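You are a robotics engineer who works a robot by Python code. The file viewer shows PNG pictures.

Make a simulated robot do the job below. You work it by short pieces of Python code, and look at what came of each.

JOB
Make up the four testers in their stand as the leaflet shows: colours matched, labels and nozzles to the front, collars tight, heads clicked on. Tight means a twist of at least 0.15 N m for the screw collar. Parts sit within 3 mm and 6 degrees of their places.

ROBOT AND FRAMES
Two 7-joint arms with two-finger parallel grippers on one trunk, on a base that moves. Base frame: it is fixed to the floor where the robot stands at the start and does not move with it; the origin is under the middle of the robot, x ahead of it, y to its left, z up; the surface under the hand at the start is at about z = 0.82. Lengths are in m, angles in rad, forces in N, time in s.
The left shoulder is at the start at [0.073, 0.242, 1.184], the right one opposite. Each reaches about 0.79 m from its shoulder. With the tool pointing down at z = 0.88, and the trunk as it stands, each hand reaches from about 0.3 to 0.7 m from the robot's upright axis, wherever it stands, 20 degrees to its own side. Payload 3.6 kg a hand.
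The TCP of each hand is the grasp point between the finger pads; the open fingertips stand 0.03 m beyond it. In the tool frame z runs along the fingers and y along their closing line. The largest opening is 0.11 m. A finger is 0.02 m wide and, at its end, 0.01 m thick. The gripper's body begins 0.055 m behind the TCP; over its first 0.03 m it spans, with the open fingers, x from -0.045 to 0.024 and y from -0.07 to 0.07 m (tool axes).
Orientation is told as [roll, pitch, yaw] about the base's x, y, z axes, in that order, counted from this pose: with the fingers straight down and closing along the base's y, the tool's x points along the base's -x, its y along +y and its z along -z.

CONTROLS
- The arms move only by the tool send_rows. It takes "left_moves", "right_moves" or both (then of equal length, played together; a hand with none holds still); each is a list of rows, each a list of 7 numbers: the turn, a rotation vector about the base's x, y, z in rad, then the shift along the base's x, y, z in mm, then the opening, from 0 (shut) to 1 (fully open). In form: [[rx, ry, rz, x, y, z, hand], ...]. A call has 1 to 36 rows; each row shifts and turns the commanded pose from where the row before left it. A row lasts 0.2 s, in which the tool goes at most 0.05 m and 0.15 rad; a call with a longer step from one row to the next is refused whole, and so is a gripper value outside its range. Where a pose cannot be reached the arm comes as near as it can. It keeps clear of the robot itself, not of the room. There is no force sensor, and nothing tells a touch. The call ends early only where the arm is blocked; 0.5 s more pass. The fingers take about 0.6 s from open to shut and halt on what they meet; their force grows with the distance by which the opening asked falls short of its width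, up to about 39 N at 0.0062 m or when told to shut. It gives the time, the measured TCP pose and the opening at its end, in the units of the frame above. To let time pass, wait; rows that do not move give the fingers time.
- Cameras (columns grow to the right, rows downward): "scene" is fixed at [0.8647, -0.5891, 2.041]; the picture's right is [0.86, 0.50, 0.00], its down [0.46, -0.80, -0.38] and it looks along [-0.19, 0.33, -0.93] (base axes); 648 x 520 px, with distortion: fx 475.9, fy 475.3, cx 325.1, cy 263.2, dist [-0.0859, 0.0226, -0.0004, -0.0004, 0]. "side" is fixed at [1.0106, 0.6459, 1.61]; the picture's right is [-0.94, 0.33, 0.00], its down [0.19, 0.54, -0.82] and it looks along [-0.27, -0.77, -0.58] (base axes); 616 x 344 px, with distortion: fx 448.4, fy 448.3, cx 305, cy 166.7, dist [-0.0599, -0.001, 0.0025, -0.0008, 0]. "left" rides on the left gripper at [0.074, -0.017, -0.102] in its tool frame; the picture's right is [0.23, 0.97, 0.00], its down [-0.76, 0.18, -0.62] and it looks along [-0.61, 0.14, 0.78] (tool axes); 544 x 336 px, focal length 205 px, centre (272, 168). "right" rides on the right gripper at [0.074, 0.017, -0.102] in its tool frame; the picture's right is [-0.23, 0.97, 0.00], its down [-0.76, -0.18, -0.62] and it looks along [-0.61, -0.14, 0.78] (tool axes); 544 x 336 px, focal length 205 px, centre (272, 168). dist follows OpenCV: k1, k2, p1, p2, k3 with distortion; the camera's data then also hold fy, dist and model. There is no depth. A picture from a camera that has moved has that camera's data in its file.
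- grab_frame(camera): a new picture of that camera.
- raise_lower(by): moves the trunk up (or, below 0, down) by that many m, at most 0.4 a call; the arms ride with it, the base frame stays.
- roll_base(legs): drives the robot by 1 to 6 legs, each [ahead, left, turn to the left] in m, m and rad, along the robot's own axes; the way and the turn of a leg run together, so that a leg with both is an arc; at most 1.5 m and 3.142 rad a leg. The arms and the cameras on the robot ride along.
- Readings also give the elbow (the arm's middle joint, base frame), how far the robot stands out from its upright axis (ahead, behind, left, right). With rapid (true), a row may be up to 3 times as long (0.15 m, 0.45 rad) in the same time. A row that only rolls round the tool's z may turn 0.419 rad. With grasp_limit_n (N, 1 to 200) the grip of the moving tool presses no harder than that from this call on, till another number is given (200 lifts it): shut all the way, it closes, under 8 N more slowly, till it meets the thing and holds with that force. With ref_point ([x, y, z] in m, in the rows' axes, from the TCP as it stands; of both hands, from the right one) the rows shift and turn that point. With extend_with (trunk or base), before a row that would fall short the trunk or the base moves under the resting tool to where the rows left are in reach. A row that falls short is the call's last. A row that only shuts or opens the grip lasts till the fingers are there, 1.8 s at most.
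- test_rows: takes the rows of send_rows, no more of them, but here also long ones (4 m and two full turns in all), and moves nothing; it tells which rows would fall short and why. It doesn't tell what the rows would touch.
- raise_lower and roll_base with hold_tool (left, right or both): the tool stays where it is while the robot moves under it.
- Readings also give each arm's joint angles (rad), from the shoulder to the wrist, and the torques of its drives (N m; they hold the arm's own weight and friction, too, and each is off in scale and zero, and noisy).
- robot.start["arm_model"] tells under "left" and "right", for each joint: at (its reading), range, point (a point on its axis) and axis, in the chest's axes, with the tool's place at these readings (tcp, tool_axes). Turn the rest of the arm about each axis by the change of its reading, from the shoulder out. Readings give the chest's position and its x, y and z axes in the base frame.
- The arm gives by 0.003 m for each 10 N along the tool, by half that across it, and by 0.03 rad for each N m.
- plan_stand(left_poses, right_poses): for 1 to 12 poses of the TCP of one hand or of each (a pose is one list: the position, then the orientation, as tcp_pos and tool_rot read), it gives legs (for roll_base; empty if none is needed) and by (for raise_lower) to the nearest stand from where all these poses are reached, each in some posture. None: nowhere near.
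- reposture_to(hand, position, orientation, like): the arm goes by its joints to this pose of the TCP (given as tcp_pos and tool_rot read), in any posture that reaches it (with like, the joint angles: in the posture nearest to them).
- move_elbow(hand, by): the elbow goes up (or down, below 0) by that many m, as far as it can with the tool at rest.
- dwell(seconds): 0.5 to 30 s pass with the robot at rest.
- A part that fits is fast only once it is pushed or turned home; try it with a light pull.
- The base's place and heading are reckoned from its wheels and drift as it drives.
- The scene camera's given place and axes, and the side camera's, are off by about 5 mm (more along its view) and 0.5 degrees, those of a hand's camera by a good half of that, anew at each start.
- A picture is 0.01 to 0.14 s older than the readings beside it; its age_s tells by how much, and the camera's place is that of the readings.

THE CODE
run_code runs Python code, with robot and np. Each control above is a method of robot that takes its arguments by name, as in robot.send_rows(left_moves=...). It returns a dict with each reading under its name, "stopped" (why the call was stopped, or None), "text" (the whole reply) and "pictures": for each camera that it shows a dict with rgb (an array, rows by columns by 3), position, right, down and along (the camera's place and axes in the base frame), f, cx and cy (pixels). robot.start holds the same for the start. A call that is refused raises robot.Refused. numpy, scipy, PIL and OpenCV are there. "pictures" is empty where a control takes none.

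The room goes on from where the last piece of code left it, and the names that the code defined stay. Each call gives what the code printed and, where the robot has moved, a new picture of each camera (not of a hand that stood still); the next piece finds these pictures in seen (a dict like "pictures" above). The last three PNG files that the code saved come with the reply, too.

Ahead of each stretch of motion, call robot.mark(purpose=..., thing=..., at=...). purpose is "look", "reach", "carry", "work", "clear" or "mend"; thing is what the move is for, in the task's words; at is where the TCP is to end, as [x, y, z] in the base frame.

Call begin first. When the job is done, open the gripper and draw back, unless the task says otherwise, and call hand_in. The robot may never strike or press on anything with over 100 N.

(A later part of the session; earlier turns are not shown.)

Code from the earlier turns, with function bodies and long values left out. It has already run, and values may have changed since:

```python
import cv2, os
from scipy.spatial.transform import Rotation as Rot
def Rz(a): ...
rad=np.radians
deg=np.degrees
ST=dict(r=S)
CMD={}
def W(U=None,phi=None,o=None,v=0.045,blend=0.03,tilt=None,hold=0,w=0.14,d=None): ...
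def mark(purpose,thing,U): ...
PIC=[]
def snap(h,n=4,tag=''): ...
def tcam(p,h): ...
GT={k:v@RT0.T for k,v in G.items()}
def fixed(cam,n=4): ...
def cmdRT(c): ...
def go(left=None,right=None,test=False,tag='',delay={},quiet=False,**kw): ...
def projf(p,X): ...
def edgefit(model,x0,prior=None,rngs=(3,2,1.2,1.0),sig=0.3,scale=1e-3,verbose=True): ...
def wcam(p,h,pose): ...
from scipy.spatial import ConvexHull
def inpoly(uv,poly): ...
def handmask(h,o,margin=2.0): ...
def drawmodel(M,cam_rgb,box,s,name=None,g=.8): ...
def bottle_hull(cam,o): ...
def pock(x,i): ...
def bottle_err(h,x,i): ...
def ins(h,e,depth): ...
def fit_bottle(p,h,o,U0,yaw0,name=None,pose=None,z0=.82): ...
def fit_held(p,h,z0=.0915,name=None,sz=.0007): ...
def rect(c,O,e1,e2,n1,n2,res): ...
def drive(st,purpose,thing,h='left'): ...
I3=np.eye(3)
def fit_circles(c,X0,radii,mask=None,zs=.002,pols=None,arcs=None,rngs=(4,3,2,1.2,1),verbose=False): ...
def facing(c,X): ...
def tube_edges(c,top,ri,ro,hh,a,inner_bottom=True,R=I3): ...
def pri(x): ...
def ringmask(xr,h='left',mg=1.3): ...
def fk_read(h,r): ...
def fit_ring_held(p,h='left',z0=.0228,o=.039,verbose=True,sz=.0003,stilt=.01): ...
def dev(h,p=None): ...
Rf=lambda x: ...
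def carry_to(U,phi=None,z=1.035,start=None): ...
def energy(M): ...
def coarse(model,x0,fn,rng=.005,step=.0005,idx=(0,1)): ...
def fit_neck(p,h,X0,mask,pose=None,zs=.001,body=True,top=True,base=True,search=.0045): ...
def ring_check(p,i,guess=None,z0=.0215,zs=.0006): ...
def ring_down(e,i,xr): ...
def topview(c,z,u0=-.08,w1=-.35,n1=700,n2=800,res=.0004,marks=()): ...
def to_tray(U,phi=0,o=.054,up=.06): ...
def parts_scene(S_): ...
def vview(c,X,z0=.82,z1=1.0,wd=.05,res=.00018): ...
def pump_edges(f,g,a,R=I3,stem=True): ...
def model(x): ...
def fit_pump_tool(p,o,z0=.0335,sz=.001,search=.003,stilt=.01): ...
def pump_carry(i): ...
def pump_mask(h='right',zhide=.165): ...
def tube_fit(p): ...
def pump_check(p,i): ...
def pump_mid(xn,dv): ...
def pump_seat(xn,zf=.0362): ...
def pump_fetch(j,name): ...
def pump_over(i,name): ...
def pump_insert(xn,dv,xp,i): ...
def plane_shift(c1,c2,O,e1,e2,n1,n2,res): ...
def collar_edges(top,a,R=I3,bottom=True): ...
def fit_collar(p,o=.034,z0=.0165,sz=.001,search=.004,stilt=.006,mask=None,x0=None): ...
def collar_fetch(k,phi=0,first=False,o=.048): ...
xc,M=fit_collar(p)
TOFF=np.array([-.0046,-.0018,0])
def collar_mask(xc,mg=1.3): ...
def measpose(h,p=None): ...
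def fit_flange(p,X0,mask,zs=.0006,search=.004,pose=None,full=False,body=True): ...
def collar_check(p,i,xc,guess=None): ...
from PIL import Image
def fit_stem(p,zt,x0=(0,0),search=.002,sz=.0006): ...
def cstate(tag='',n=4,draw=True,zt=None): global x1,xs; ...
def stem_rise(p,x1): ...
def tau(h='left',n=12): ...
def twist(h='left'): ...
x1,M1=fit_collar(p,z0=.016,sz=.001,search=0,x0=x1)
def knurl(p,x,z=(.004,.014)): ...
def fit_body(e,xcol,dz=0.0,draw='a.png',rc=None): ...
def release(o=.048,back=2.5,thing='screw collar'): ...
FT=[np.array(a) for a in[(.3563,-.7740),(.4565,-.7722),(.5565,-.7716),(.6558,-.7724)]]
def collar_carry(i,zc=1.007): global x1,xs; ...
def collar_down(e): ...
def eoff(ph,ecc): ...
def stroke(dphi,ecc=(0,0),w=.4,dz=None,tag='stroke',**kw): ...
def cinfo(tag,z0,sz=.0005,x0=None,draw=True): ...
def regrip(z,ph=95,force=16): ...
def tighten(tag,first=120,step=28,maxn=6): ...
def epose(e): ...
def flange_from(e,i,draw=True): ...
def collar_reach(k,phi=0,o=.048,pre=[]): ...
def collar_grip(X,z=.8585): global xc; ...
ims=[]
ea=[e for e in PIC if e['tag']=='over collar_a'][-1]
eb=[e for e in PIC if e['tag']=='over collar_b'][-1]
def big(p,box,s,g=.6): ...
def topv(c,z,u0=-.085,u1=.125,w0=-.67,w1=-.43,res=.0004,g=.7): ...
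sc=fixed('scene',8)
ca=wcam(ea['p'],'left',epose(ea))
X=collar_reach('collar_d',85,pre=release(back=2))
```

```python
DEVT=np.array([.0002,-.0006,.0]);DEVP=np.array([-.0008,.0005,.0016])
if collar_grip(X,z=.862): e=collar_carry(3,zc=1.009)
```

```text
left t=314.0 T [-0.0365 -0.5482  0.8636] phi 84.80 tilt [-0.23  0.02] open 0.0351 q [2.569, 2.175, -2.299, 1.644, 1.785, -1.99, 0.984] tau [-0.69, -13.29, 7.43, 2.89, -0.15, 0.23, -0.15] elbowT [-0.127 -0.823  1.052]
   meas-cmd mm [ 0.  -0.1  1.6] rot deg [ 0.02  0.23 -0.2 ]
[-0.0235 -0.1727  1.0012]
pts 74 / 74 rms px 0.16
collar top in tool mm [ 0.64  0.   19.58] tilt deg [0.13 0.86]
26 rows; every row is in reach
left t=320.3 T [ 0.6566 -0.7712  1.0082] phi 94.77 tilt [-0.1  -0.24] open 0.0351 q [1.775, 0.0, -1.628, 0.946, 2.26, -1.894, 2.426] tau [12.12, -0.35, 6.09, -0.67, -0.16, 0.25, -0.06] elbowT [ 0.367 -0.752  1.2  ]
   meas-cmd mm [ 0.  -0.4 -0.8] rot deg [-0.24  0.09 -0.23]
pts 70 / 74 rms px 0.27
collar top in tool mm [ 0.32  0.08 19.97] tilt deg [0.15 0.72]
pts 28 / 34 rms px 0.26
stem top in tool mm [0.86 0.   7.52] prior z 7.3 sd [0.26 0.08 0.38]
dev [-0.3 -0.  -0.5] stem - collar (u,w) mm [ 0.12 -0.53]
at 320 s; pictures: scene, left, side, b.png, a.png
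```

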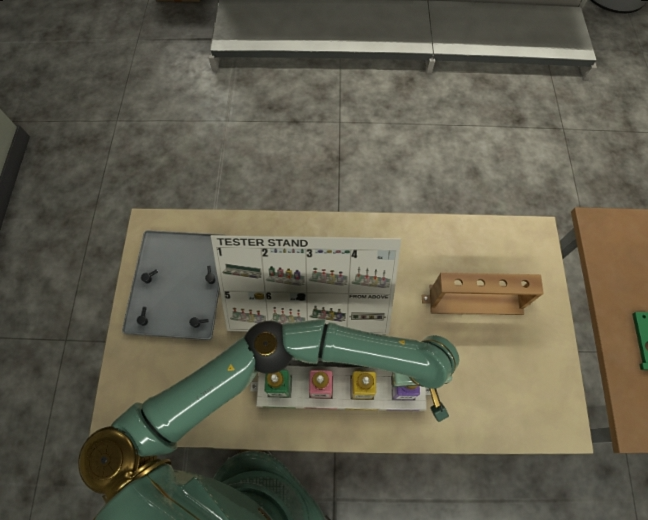

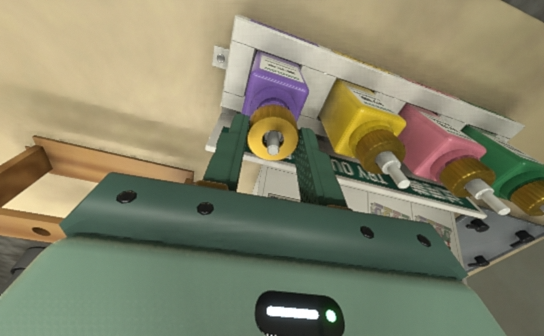

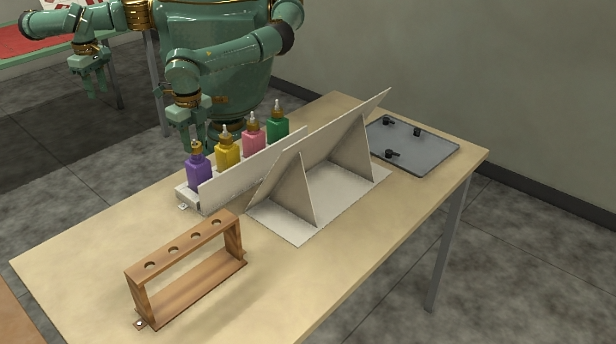

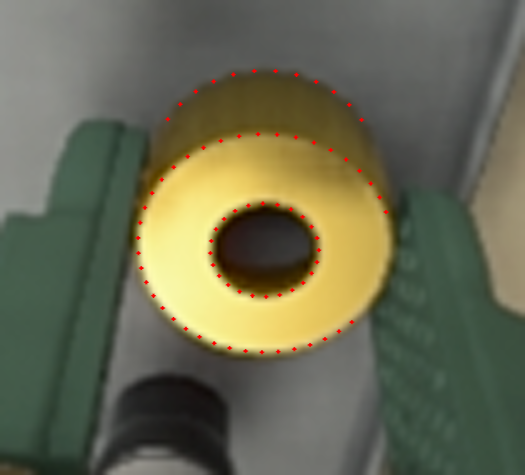

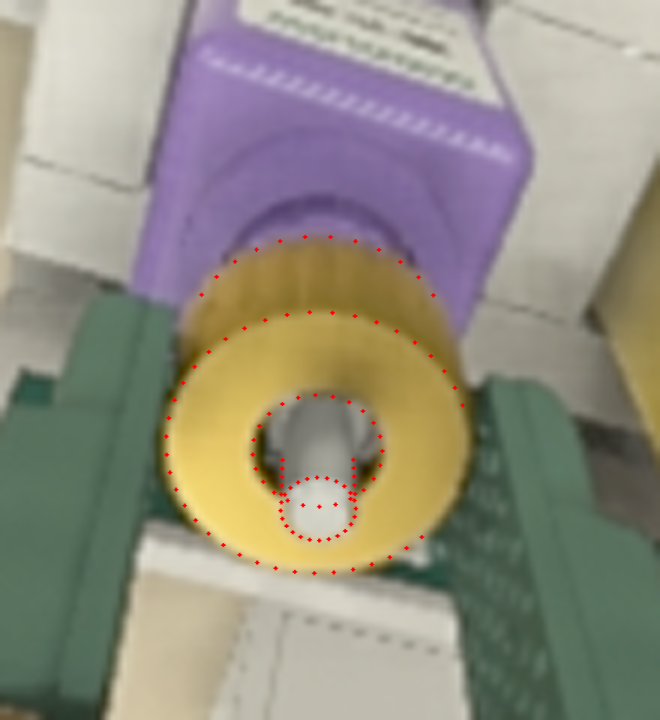

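```python
def collar_down(e,dz=0):
    s=CMD['left']['U'];zo=(xc[2]+x1[2])/2;U=np.r_[s[:2]+e,.9735+zo+dz]
    mark('carry','screw collar',U)
    go(left=[W([U[0],U[1],s[2]-.002],v=.003,blend=.001),W(U,v=.005,blend=-1)],tag='collar down')
    p=snap('left',tag='collar down');dv=dev('left',p);x,M1=fit_collar(p,z0=zo,sz=.0004,search=0,x0=x1);h,M2=stem_rise(p,x)
    print('dev',np.round(dv*1000,1),'stem rise %.1f'%(h*1000));drawmodel(M1+M2,p['rgb'],(210,65,340,200),6,'a.png',g=.7);return x,h
x2,h=collar_down(e*.8,dz=.0007)
if .0235<h<.027:
    ecc=(x2[:2]+xc[:2])/2;AX=CMD['left']['U'][:2]+eoff(CMD['left']['phi'],ecc);print(AX,FT[3]-DEVP[:2])
    mark('work','screw collar',np.r_[AX,.985])
    stroke(260,ecc,dz=-.0027,tag='screw3 a',grasp_limit_n=16)
    x3,h=cinfo('screw3 a',x2[2],x0=x2)
```

```text
left t=321.5 T [ 0.6571 -0.7712  0.9955] phi 94.77 tilt [ 0.02 -0.23] open 0.0351 q [1.751, -0.007, -1.632, 0.939, 2.231, -1.868, 2.412] tau [10.06, -0.94, 5.56, -0.56, -0.07, 0.21, -0.16] elbowT [ 0.372 -0.75   1.194]
   meas-cmd mm [0.5 0.1 1.5] rot deg [-0.23 -0.02 -0.23]
pts 62 / 74 rms px 0.27
collar top in tool mm [ 0.47 -0.05 19.64] tilt deg [0.15 0.51]
dev [ 0.6 -0.7  1.6] stem rise 24.9
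[ 0.6567 -0.7718] [ 0.6566 -0.7715]
pts 49 / 74 rms px 0.29
collar top in tool mm [ 0.9   0.33 19.79] tilt deg [0.15 0.12]
screw3 a phi -165 dev [-0.4 -1.2  2.2] stem rise 29.2 tau7 -0.15 lag -0.07 j7 -1.902 elbow [ 0.374 -0.776  1.115]
at 324 s; pictures: scene, left, side, a.png
```

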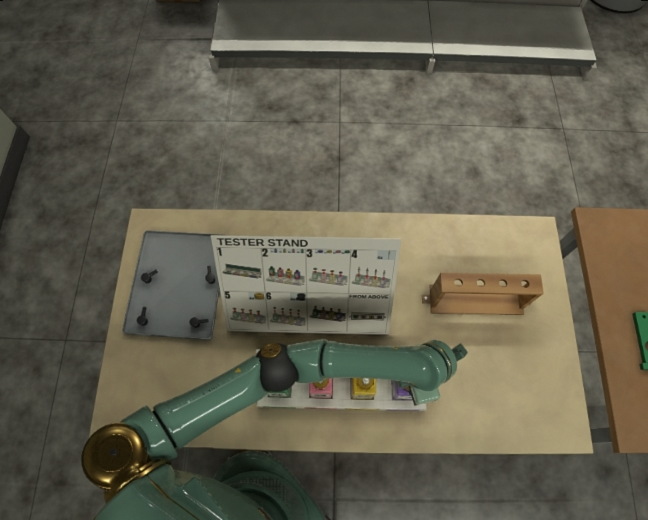

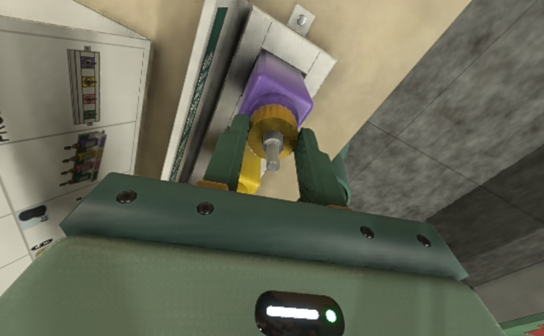

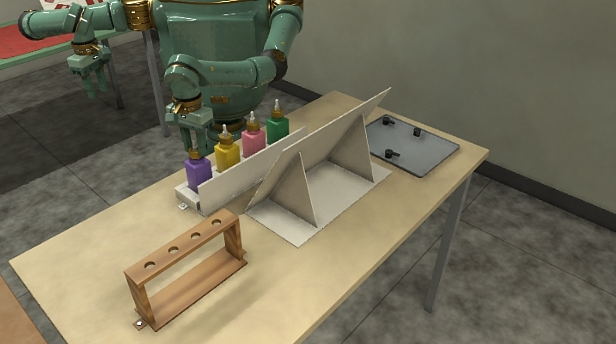

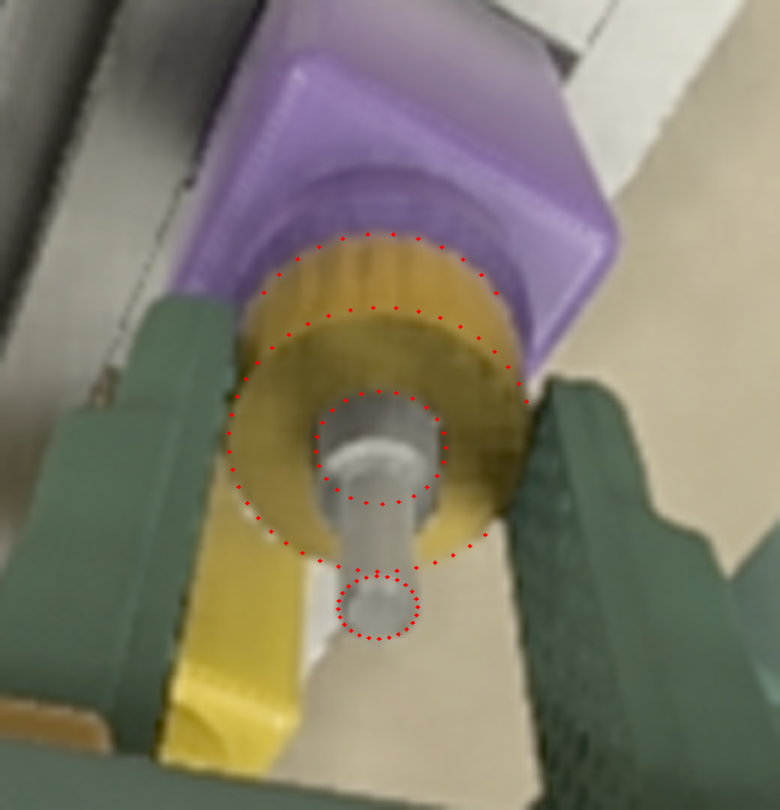

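```python
AX=np.array([.6565,-.7713])
regrip(.9878,ph=115)
x3,h=cinfo('screw3 regrip',.0165,sz=.001)
stroke(275,tag='screw3 b')
x3,h=cinfo('screw3 b',x3[2],x0=x3)
```

```text
pts 58 / 74 rms px 0.30
collar top in tool mm [ 0.14  0.03 13.9 ] tilt deg [0.19 0.01]
screw3 regrip phi 115 dev [ 0.9 -0.   0.3] stem rise 28.9 tau7 -0.15 lag 0.28 j7 2.761 elbow [ 0.368 -0.751  1.188]
pts 56 / 72 rms px 0.32
collar top in tool mm [-0.12  0.28 13.99] tilt deg [0.08 0.84]
screw3 b phi -160 dev [0.2 0.5 0.3] stem rise 30.9 tau7 -0.09 lag -0.03 j7 -1.843 elbow [ 0.375 -0.778  1.112]
at 332 s; pictures: scene, left, side, a.png
```

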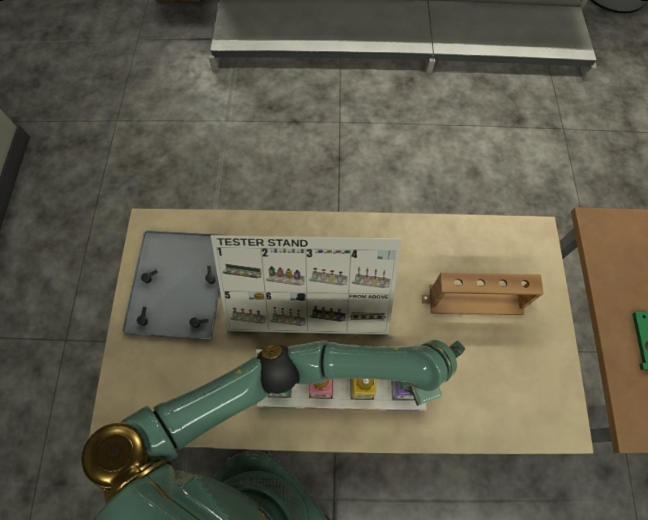

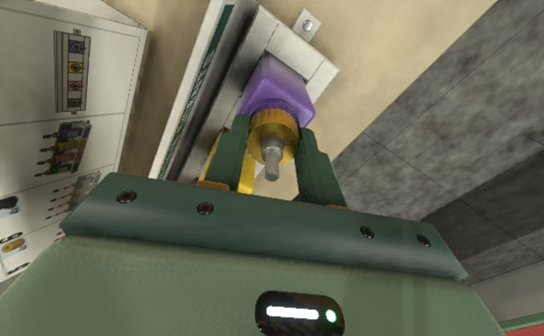

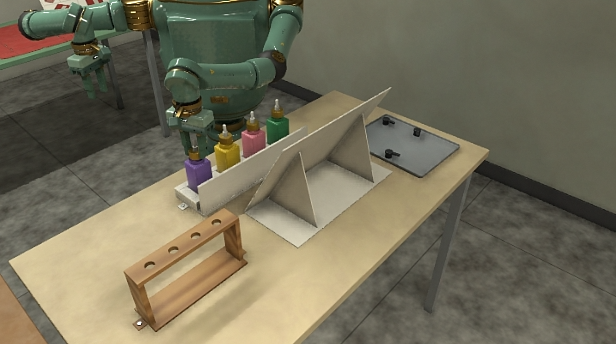

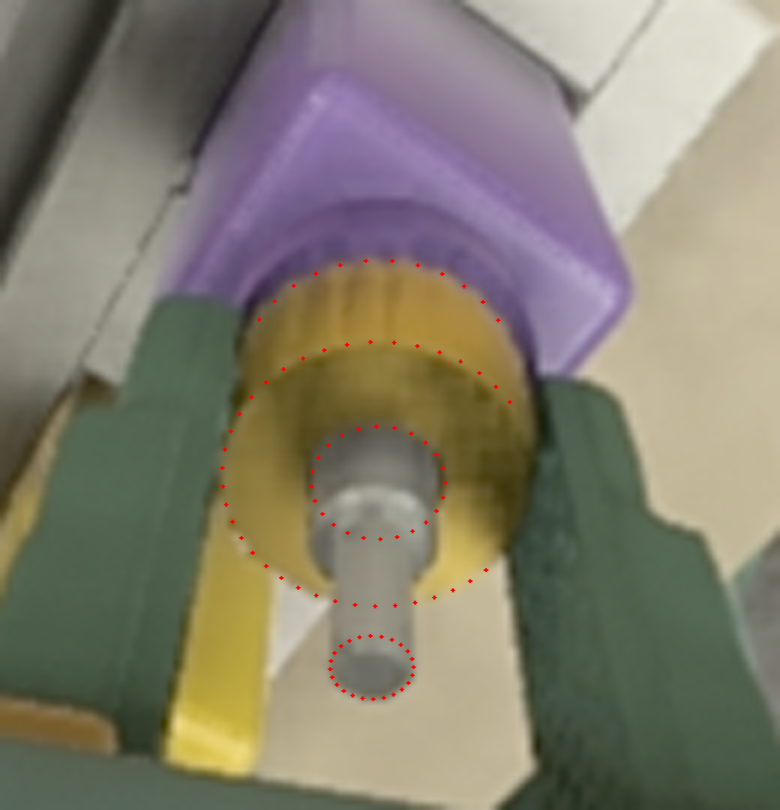

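```python
AX=np.array([.6563,-.7713])
regrip(.9868,ph=115,force=21)
t7=tighten('tight3',first=232,step=20,maxn=3)
x3,h=cinfo('tight3',.0155,sz=.001)
```

```text
phi -117 tau7 -0.53 lag 0.40
pts 65 / 74 rms px 0.25
collar top in tool mm [-1.94  0.09 15.52] tilt deg [-0.    0.93]
tight3 phi -117 dev [1.3 1.2 0.3] stem rise 25.7 tau7 -0.53 lag 0.40 j7 -1.107 elbow [ 0.374 -0.769  1.121]
at 340 s; pictures: scene, left, side, a.png
```

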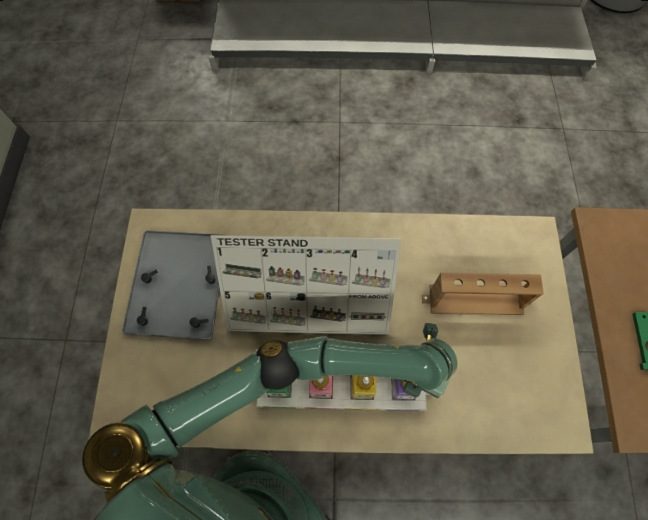

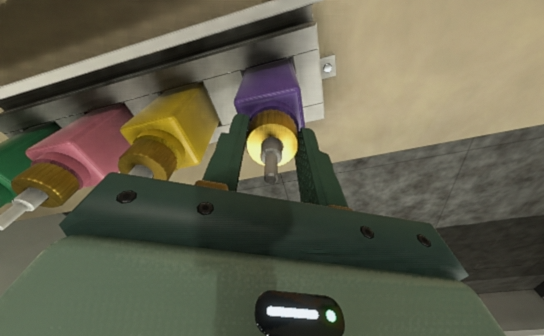

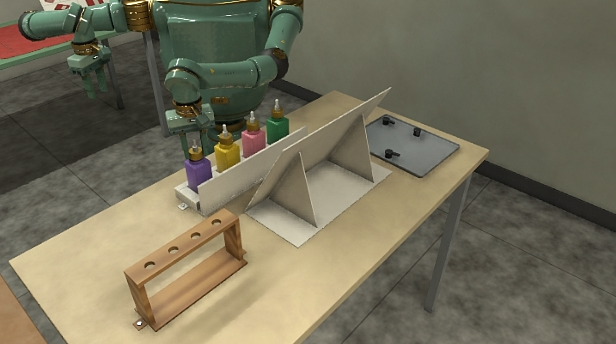

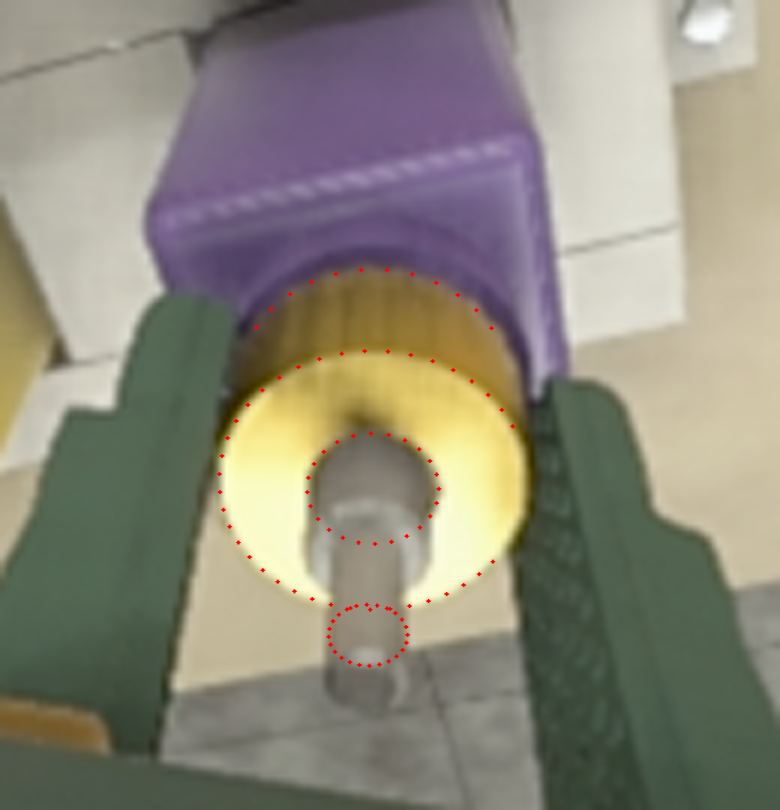

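```python
EH=[e for e in PIC if e['tag'].startswith('over collar_') or e['tag'].startswith('grip collar') or e['tag'].startswith('grip c')]
print([(e['tag'],round(float(e['cmd']['phi']))) for e in EH])
HP={'A':np.array([.150,-.496,100.]),'B':np.array([.1235,-.618,10.]),'C':np.array([-.016,-.619,88.]),'D':np.array([-.0257,-.5012,37.])}
tiles=[]
for e in EH:
    c=wcam(e['p'],'left',epose(e));e['c']=c
    for k,h in HP.items():
        X=np.r_[h[:2]+.009*np.array([np.cos(rad(h[2])),np.sin(rad(h[2]))]),.835]
        if (X-c['position'])@c['along']<.03: continue
        uv=projf(c,X[None])[0]
        if 15<uv[0]<529 and 5<uv[1]<230 and handmask('left',e['r']['left_opening'],0)(uv[None])[0]:
            x0=int(np.clip(uv[0]-45,0,454));y0=int(np.clip(uv[1]-45,0,246));im=big(e['p'],(x0,y0,x0+90,y0+90),4,.5).copy();cv2.putText(im,k+' '+e['tag'],(4,14),0,.5,(255,0,0));tiles.append(im)
print(len(tiles))
while len(tiles)%4: tiles.append(tiles[0]*0)
Image.fromarray(np.vstack([np.hstack(tiles[i:i+4]) for i in range(0,min(len(tiles),12),4)])).save('a.png')
if len(tiles)>12: Image.fromarray(np.vstack([np.hstack(tiles[i:i+4]) for i in range(12,len(tiles),4)])).save('b.png')
```

```text
[('grip collar_c', 0), ('grip collar_c 2', 0), ('over collar_b', 0), ('grip collar', 0), ('over collar_a', 0), ('grip collar', 0), ('over collar_d', 85), ('grip collar', 85)]
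13
at 340 s; pictures: a.png, b.png
```

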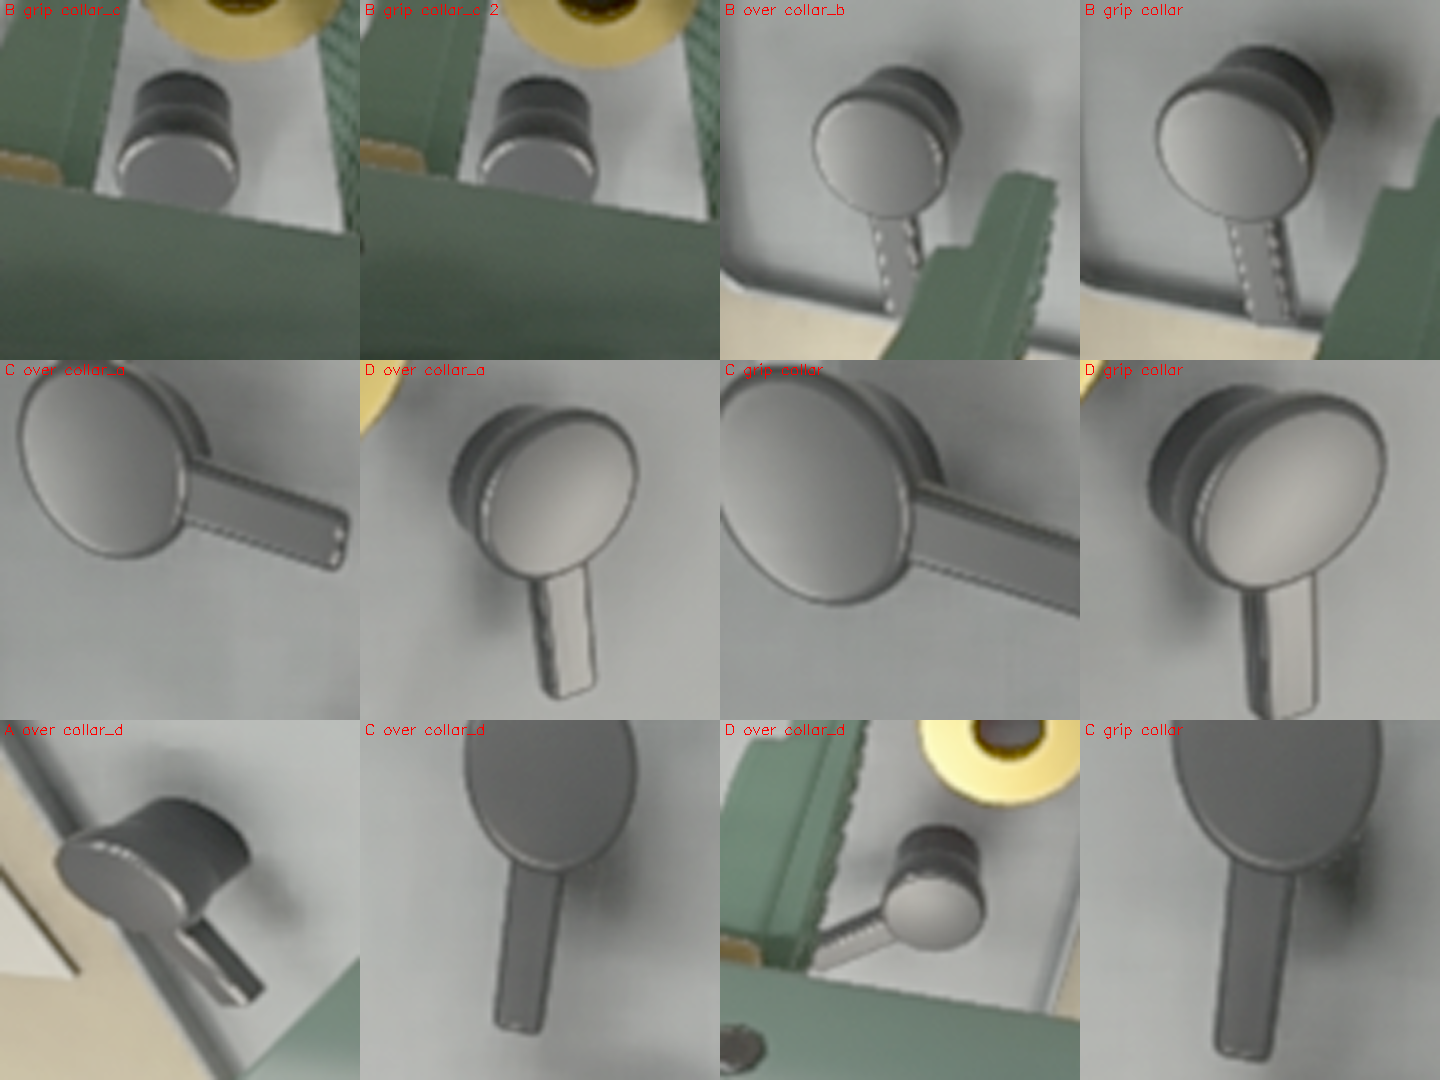

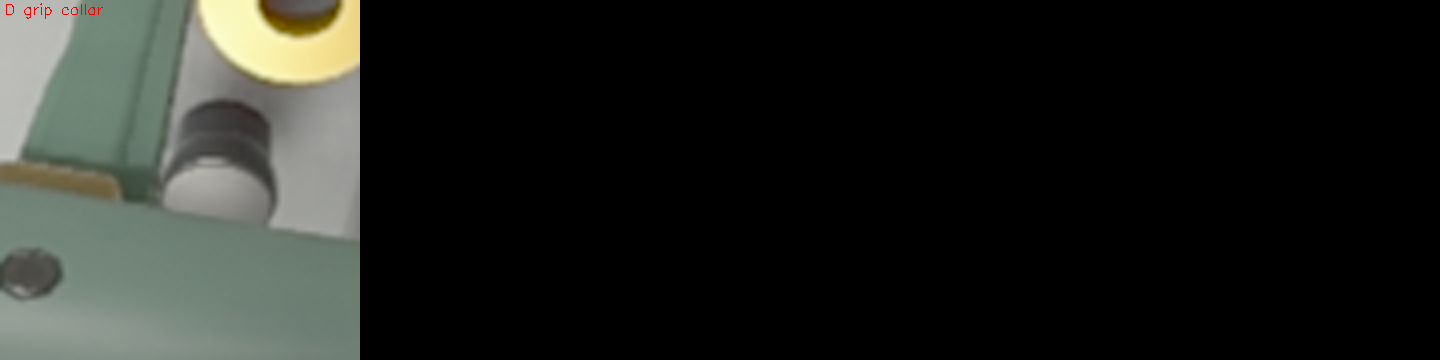

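```python
def sil_model(cam,parts,x0,mask=None,sp=1.8,pol=-1,use=None):
    P0=parts(x0);H=[]
    for P in P0:
        uv=projf(cam,P);hv=ConvexHull(uv).vertices;H.append((uv,hv))
    runs=[]
    for i,(uv,hv) in enumerate(H):
        if use is not None and i not in use: continue
        a=hv;b=np.roll(hv,-1);L=np.r_[0,np.cumsum(np.linalg.norm(uv[b]-uv[a],axis=1))];s=np.arange(0,L[-1],sp);k=np.searchsorted(L,s,side='right')-1;t=(s-L[k])/(L[k+1]-L[k])
        q=uv[a[k]]*(1-t[:,None])+uv[b[k]]*t[:,None];ok=(q[:,0]>3)&(q[:,0]<541)&(q[:,1]>3)&(q[:,1]<333)
        for j,(u2,h2) in enumerate(H):
            if j!=i: ok&=inpoly(q,u2[h2])<-.8
        if mask: ok&=mask(q)
        idx=np.arange(len(s))
        if not ok.all(): idx=np.roll(idx,-np.argmin(ok))
        cur_=[]
        for n in list(idx)+[None]:
            if n is not None and ok[n]: cur_.append(n)
            else:
                if len(cur_)>=3: runs.append((i,a[k[cur_]],b[k[cur_]],t[cur_][:,None]))
                cur_=[]
    def model(x):
        P=parts(x);return [(cam,P[i][a]*(1-t)+P[i][b]*t,pol) for i,a,b,t in runs]
    return model
AN=rad(np.arange(0,360,7.5));CS=np.c_[np.cos(AN),np.sin(AN)]
def ring(r,z): return np.c_[r*CS,np.full(len(CS),z)]
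def head_parts(g):
    rs,rc,hc,L,hw,z0,z1,sl=g   # skirt r, cap r, cap height, nozzle length, half width, bottom, top, drop at the tip
    sk=np.vstack([ring(rs,0),ring(rs,hc*.6)])
    cap=np.vstack([ring(rc-.0012+.0012*np.cos(a),hc-.0012+.0012*np.sin(a)) for a in rad(np.arange(-60,91,30))]+[ring(rs,hc*.6)])
    ro=.001;nz=np.array([[x+(ro*np.cos(b) if x>.02 else 0),sy*(hw-ro+ro*np.cos(a)*(np.sin(b) if x>.02 else 1)),(z1-ro if sz>0 else z0+ro)+sz*ro*np.sin(a)*(np.sin(b) if x>.02 else 1)-sl*(x-.008)/(L-.008)] for x in(.008,L-ro) for sy in(1,-1) for sz in(1,-1) for a in rad([0,30,60,90]) for b in rad([20,55,90])])
    return [sk,cap,nz]
HG=np.array([.0104,.0117,.020,.036,.004,.0125,.0185,0.]);ZT=.8232
def head_world(h,g): return [P@Rz(rad(h[2])).T+[h[0],h[1],ZT] for P in head_parts(g)]
views=[(2,'B'),(3,'B'),(0,'B'),(4,'C'),(4,'D'),(5,'C'),(5,'D'),(6,'A'),(6,'C'),(6,'D'),(7,'C'),(7,'D'),(2,'A'),(3,'A')]
KS='ABCD';NV=len(EH)
def unp(x): return x[:8],{k:np.r_[x[8+3*i:10+3*i],deg(x[10+3*i]*30)] for i,k in enumerate(KS)},x[20:].reshape(NV,3)
def partsfn(v,k):
    def f(x):
        g,hp,d=unp(x);return [P-d[v] for P in head_world(hp[k],g)]
    return f
x=np.r_[HG,np.concatenate([np.r_[HP[k][:2],rad(HP[k][2])/30] for k in KS]),np.zeros(NV*3)]
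for it,rg in enumerate([(3.5,2.5),(2,1.5),(1.2,1.0)]):
    ms=[sil_model(EH[v]['c'],partsfn(v,k),x,handmask('left',EH[v]['r']['left_opening']+.001,1.5)) for v,k in views]
    model=lambda x:[m for f in ms for m in f(x)]
    x,s=edgefit(model,x,lambda x:np.r_[x[20:]/.0005,(x[:8]-HG)/.003],rngs=rg)
HG,HP2,dd=unp(x);print(np.round(HG*1000,2),np.round(s[:8]*1000,2));print(HP2);print(np.round(dd*1000,1))
tiles=[]
for (v,k),f in zip(views,ms):
    M=f(x)
    if not M: continue
    uv=projf(EH[v]['c'],np.vstack(partsfn(v,k)(x)));uv=(uv.min(0)+uv.max(0))/2;x0=int(np.clip(uv[0]-45,0,454));y0=int(np.clip(uv[1]-45,0,246));tiles.append(drawmodel(M,EH[v]['c']['rgb'],(x0,y0,x0+90,y0+90),4,None,g=.5))
while len(tiles)%4: tiles.append(tiles[0]*0)
Image.fromarray(np.vstack([np.hstack(tiles[i:i+4]) for i in range(0,len(tiles),4)])).save('a.png')
```

```text
pts 1019 / 1038 rms px 0.20
pts 1033 / 1057 rms px 0.19
pts 1033 / 1055 rms px 0.19
[10.77 12.24 21.33 35.42  4.13 14.04 20.62  0.32] [0.03 0.02 0.09 0.07 0.02 0.15 0.15 0.16]
{'A': array([  0.1496,  -0.4969, 102.4435]), 'B': array([ 0.1236, -0.618 , 14.1553]), 'C': array([-0.0166, -0.6184, 86.0508]), 'D': array([-0.0258, -0.5008, 36.2811])}
[[ 0.   0.5  0.4]
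 [ 0.  -0.  -0. ]
 [-0.7  0.3 -0.6]
 [ 0.   0.2 -0.4]
 [-0.1  0.4  0. ]
 [-0.9 -0.3  0.5]
 [ 0.4 -0.5  0.3]
 [ 1.2 -0.7 -0.4]]
at 340 s; pictures: a.png
```

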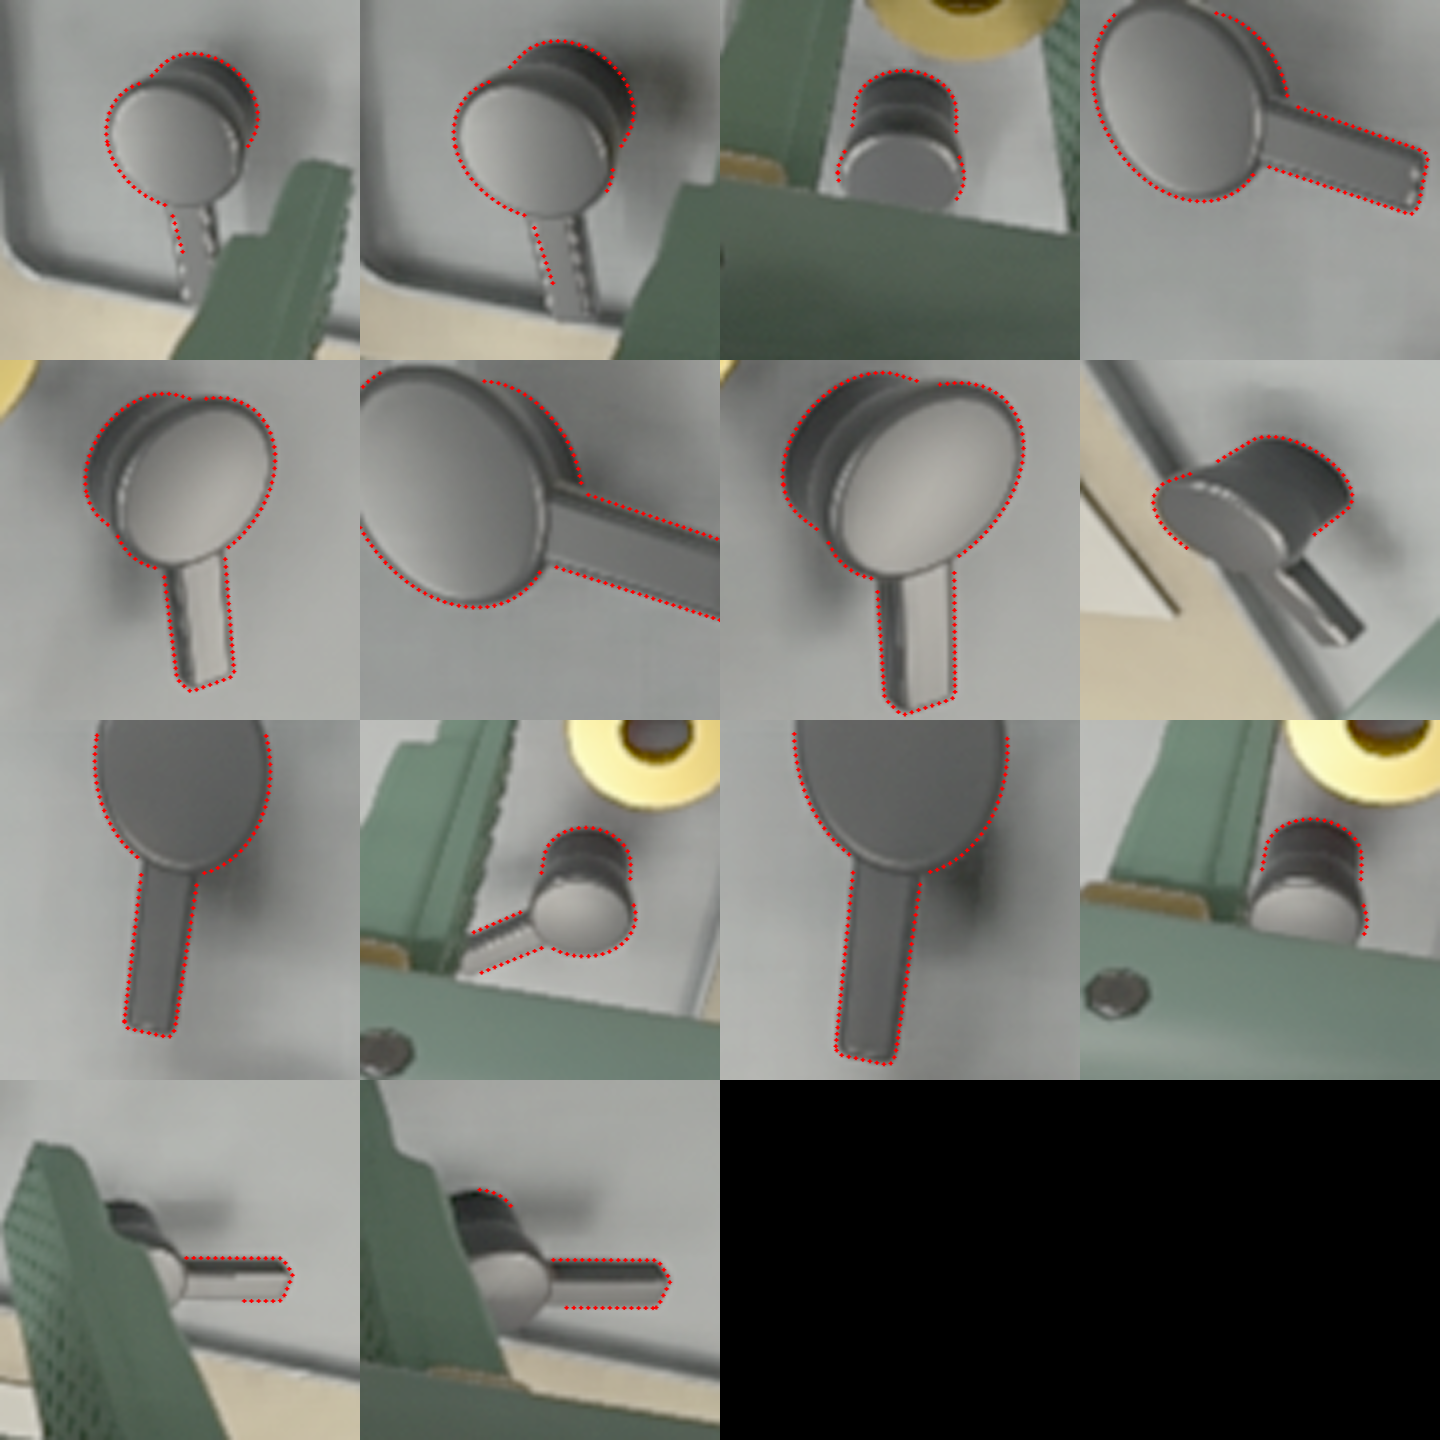

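```python
HP=HP2;HPARTS=head_parts(HG)
def fit_head(c,X0,yaw0,mask,sz=.0006,stilt=.01,search=.003,R0=I3,use=None,syaw=8,quiet=False):
    """c: camera in the wanted frame; X0: centre of the head's bottom; yaw of the nozzle in deg"""
    def Rm(x): return Rot.from_rotvec([x[4]*30,x[5]*30,0]).as_matrix()@R0@Rz(x[3]*30)
    parts=lambda x:[P@Rm(x).T+x[:3] for P in HPARTS]
    x=np.r_[X0,rad(yaw0)/30,0,0]
    if search:
        m=sil_model(c,parts,x,mask,sp=2.5,use=[0,1]);g=np.arange(-search,search+1e-9,.0005)
        x=max((x+np.r_[a,b,0,0,0,0] for a in g for b in g),key=lambda y:energy(m(y)))
        if use is None:
            m=sil_model(c,parts,x,mask,sp=2.5,use=[2])
            if m(x): x=max((x+np.r_[0,0,0,rad(a)/30,0,0] for a in np.arange(-syaw,syaw+.1,1)),key=lambda y:energy(m(y)))
    for rg in[(2,1.5),(1.2,1)]:
        m=sil_model(c,parts,x,mask,use=use)
        x,s=edgefit(m,x,lambda y:np.r_[(y[2]-X0[2])/sz,y[4:6]*30/stilt,(y[3]*30-rad(yaw0))/.2],rngs=rg,verbose=(rg[0]<2 and not quiet))
    if not quiet: print('head at',np.round(x[:3]*1000,2),'yaw %.1f'%deg(x[3]*30),'tilt',np.round(deg(x[4:6]*30),1),'sd',np.round(s[:3]*1000,2),np.round(deg(s[3:]*30),1))
    return x[:3],Rm(x),m(x)
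def yawof(R): return deg(np.arctan2(R[1,0],R[0,0]))
def head_reach(k,phi,o=.042,pre=[]):
    s=CMD['left']['U'];f0=CMD['left']['phi'];Ug=np.r_[HP[k][:2]-DEVT[:2],.859]
    wp=[W([s[0],s[1],1.07],blend=.015),W([.28,-.69,1.066],(f0+2*phi)/3,o,blend=.05,tilt=[0,0,0]),W([min(Ug[0]+.04,.11),min(-.64,Ug[1]-.02),.99],phi,o,blend=.06),W([Ug[0],Ug[1],.92],blend=.02),W([Ug[0],Ug[1],.884],v=.014,blend=-1)]
    if not go(left=pre+wp,test=True): return None
    if pre: go(left=pre,tag='release',quiet=True)
    mark('reach','head',Ug);go(left=wp,tag='over head '+k)
    return head_look(k,o)
def head_look(k,o):
    p=snap('left',tag='over head '+k);t,R=epose(PIC[-1]);print('dev',np.round((t-CMD['left']['U'])*1000,1))
    X,Rh,M=fit_head(wcam(p,'left',(t,R)),np.r_[HP[k][:2],ZT],HP[k][2],handmask('left',o+.001,1.2),stilt=.005,search=.004)
    drawmodel(M,p['rgb'],(200,45,345,190),6,'a.png',g=.55);return X,yawof(Rh),t-CMD['left']['U']
DEVT=np.array([-.0005,0,.001])
res=head_reach('C',-94,pre=release(back=2))
```

```text
26 rows; every row is in reach
left t=346.8 T [-0.0144 -0.6178  0.8828] phi -94.14 tilt [-0.01 -0.11] open 0.0426 q [1.6, 2.077, -1.878, 1.988, 1.847, -1.384, -2.105] tau [-1.84, 0.14, 7.33, 0.17, -0.15, 0.21, -0.1] elbowT [-0.165 -0.833  1.189]
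   meas-cmd mm [ 1.7  0.6 -1.2] rot deg [-0.11  0.01 -0.14]
dev [ 1.1  0.2 -0.8]
pts 88 / 88 rms px 0.15
head at [ -17.02 -619.07  823.27] yaw 86.2 tilt [0.2 0.3] sd [0.07 0.15 0.25] [0.1 0.2 0.2]
at 347 s; pictures: scene, left, side, a.png
```

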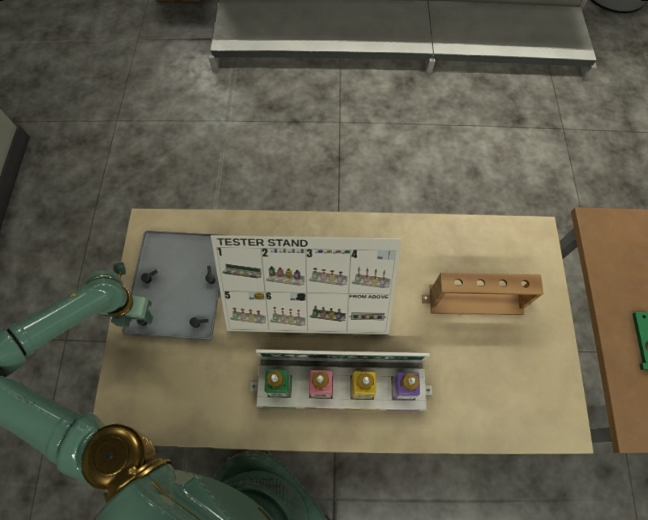

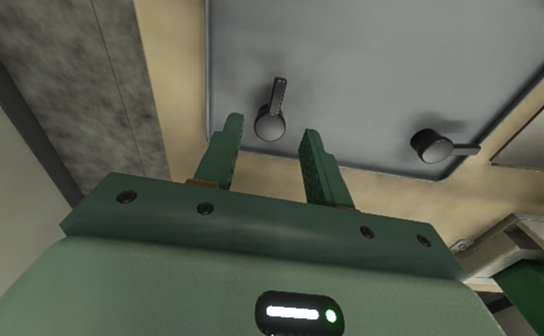

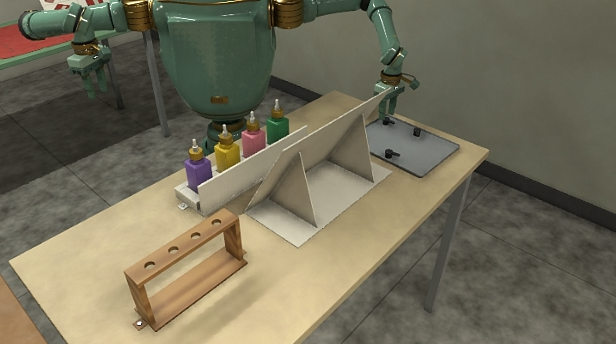

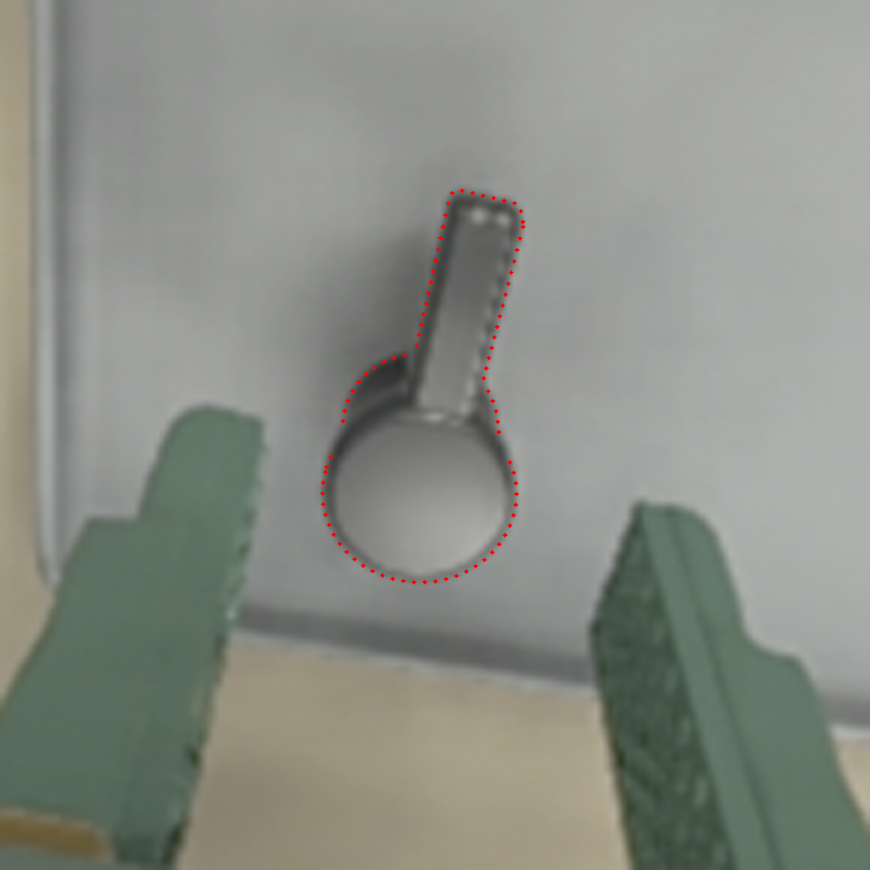

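```python
def head_inhand(p,Xt,Rt,o,sz=.0005,stilt=.02,search=.0015,draw='b.png'):
    """refit the held head in the tool frame; Xt,Rt guess"""
    X,R,M=fit_head(tcam(p,'left'),Xt,0,handmask('left',o+.0015,.8),sz=sz,stilt=stilt,search=search,R0=Rt,syaw=5)
    if draw: drawmodel(M,p['rgb'],(215,65,335,195),6,draw,g=.55)
    return X,R,M
def head_grip(res,z=.859,force=30):
    global HX,HR
    X,yw,dv=res;Ug=np.r_[X[:2]-dv[:2]*.7,z-dv[2]*.5];mark('reach','head',Ug)
    go(left=[W(Ug,v=.012,blend=-1),W(o=0)],tag='grip head',grasp_limit_n=force)
    p=snap('left',tag='grip head');t,R=epose(PIC[-1]);print('dev',np.round((t-CMD['left']['U'])*1000,1))
    Xt=R.T@(X-t);Xt[1]=0;HX,HR,M=head_inhand(p,Xt,R.T@Rz(rad(yw)),ST['r']['left_opening'])
    print('in world: yaw %.1f'%yawof(R@HR),'axis tilt',np.round(deg((R@HR)[:2,2]),1))
    return .018<ST['r']['left_opening']<.027
ok=head_grip(res)
```

```text
left t=348.9 T [-0.0155 -0.6189  0.8591] phi -93.97 tilt [ 0.04 -0.23] open 0.0233 q [1.602, 2.046, -1.96, 1.957, 1.787, -1.29, -2.128] tau [-1.92, -0.09, 6.93, 0.58, -0.18, 0.21, -0.06] elbowT [-0.162 -0.829  1.187]
   meas-cmd mm [ 2.3  0.3 -0.3] rot deg [-0.23 -0.04  0.03]
dev [ 1.8 -0.  -0.4]
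pts 80 / 81 rms px 0.20
head at [ 0.04  0.02 35.78] yaw 0.7 tilt [ 0.7 -0.4] sd [0.18 0.08 0.21] [0.2 0.4 0.4]
in world: yaw 86.9 axis tilt [0.8 0.3]
at 349 s; pictures: scene, left, side, b.png
```

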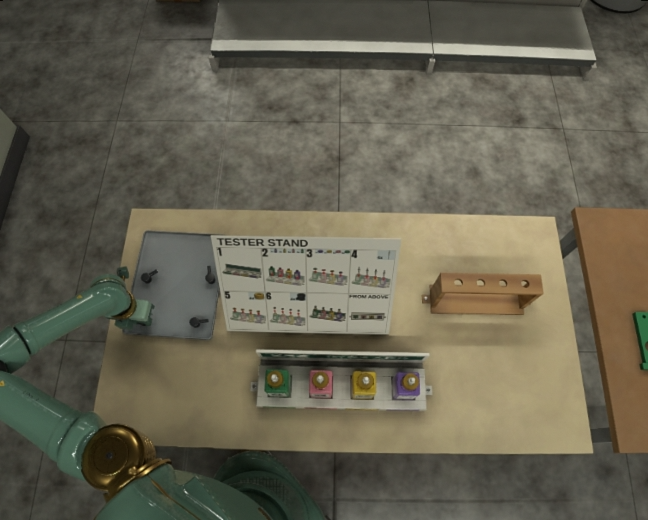

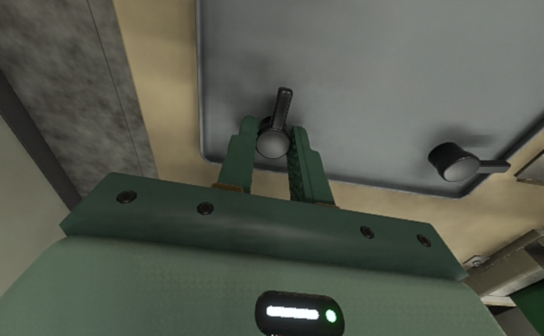

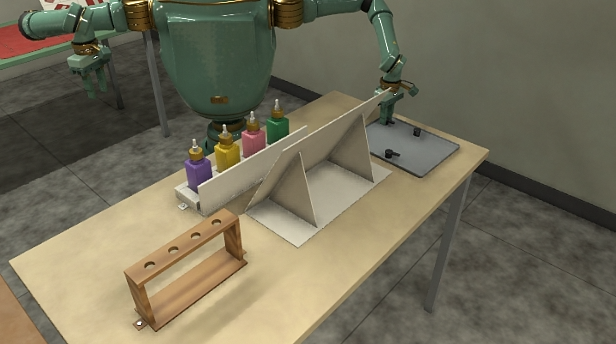

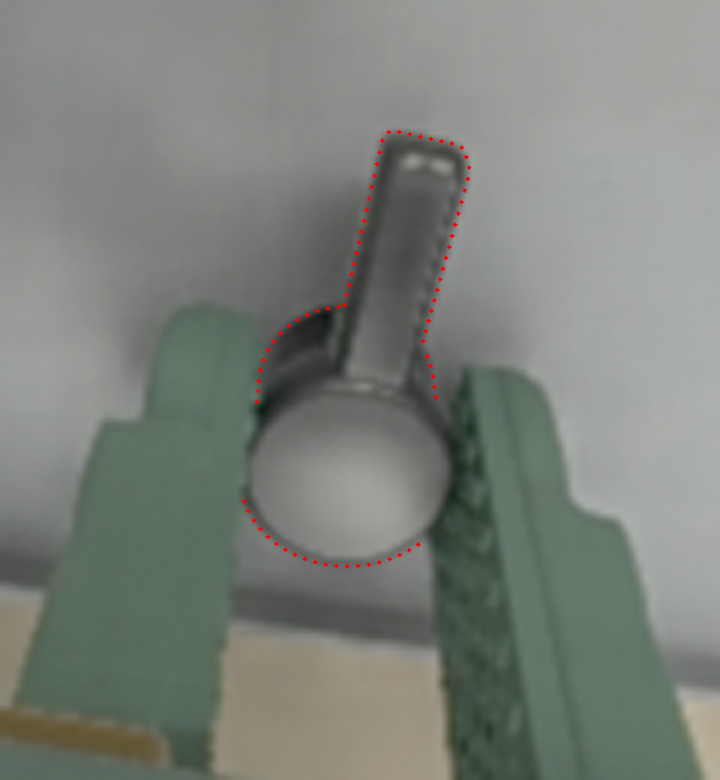

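```python
FT[3]=np.array([.6562,-.7713]);FT[2]=np.array([.5578,-.7716]);FT[1]=np.array([.4568,-.7724])
ZS=1.0012
def head_pose(i,phi,gap,dvp):
    """command that puts the head's bottom gap above stem i, axis upright, nozzle to the front"""
    Rw=Rz(rad(-90))@HR.T   # tool orientation in the table frame
    c=dict(phi=phi,tilt=np.zeros(3))
    for _ in range(4):
        rv=Rot.from_matrix(Rw@cmdRT(dict(phi=c['phi'],tilt=np.zeros(3))).T).as_rotvec();c['phi']+=deg(rv[2]);c['tilt']=np.r_[rv[:2],0]
    if np.hypot(*c['tilt'][:2])<rad(1.3): c['tilt']=np.zeros(3)
    return np.r_[FT[i],ZS+gap]-cmdRT(c)@HX-dvp,c['phi'],c['tilt']
def head_carry(i,phi,dvp,gap=.008):
    s=CMD['left']['U'];f0=CMD['left']['phi'];U,ph,tl=head_pose(i,phi,gap,dvp);print(U,ph,deg(tl))
    wp=[W([s[0],s[1],.905],blend=.025),W([min(s[0]+.04,.11),min(-.645,s[1]-.02),1.0],f0+(ph-f0)*.2,blend=.06),W([.28,-.69,1.075],f0+(ph-f0)*(.6 if i>1 else .8),blend=.05),W([U[0],U[1],1.077],ph,blend=.012,tilt=tl),W(U,v=.008,blend=-1)]
    if not go(left=wp,test=True): return None
    mark('carry','head',U-[0,0,gap+.014]);go(left=wp,tag='head over %d'%i)
    p=snap('left',tag='head over %d'%i);print('dev',np.round(dev('left',p)*1000,1));return p
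p=head_carry(3,90,np.array([0,0,0.]))
Image.fromarray(big(p,(215,45,335,185),6,.6)).save('a.png')
```

```text
[ 0.6562 -0.7713  1.045 ] 89.07511557031881 [0. 0. 0.]
29 rows; every row is in reach
left t=355.8 T [ 0.6562 -0.7675  1.0466] phi 89.15 tilt [ 0.11 -0.  ] open 0.0233 q [1.766, -0.007, -1.456, 0.929, 2.248, -2.086, 2.423] tau [12.33, -1.85, 6.46, 0.1, -0.1, 0.17, -0.17] elbowT [ 0.37  -0.754  1.202]
   meas-cmd mm [-0.1  3.7  1.6] rot deg [-0.   -0.11  0.08]
dev [-0.1  2.5  0.7]
at 356 s; pictures: scene, left, side, a.png
```

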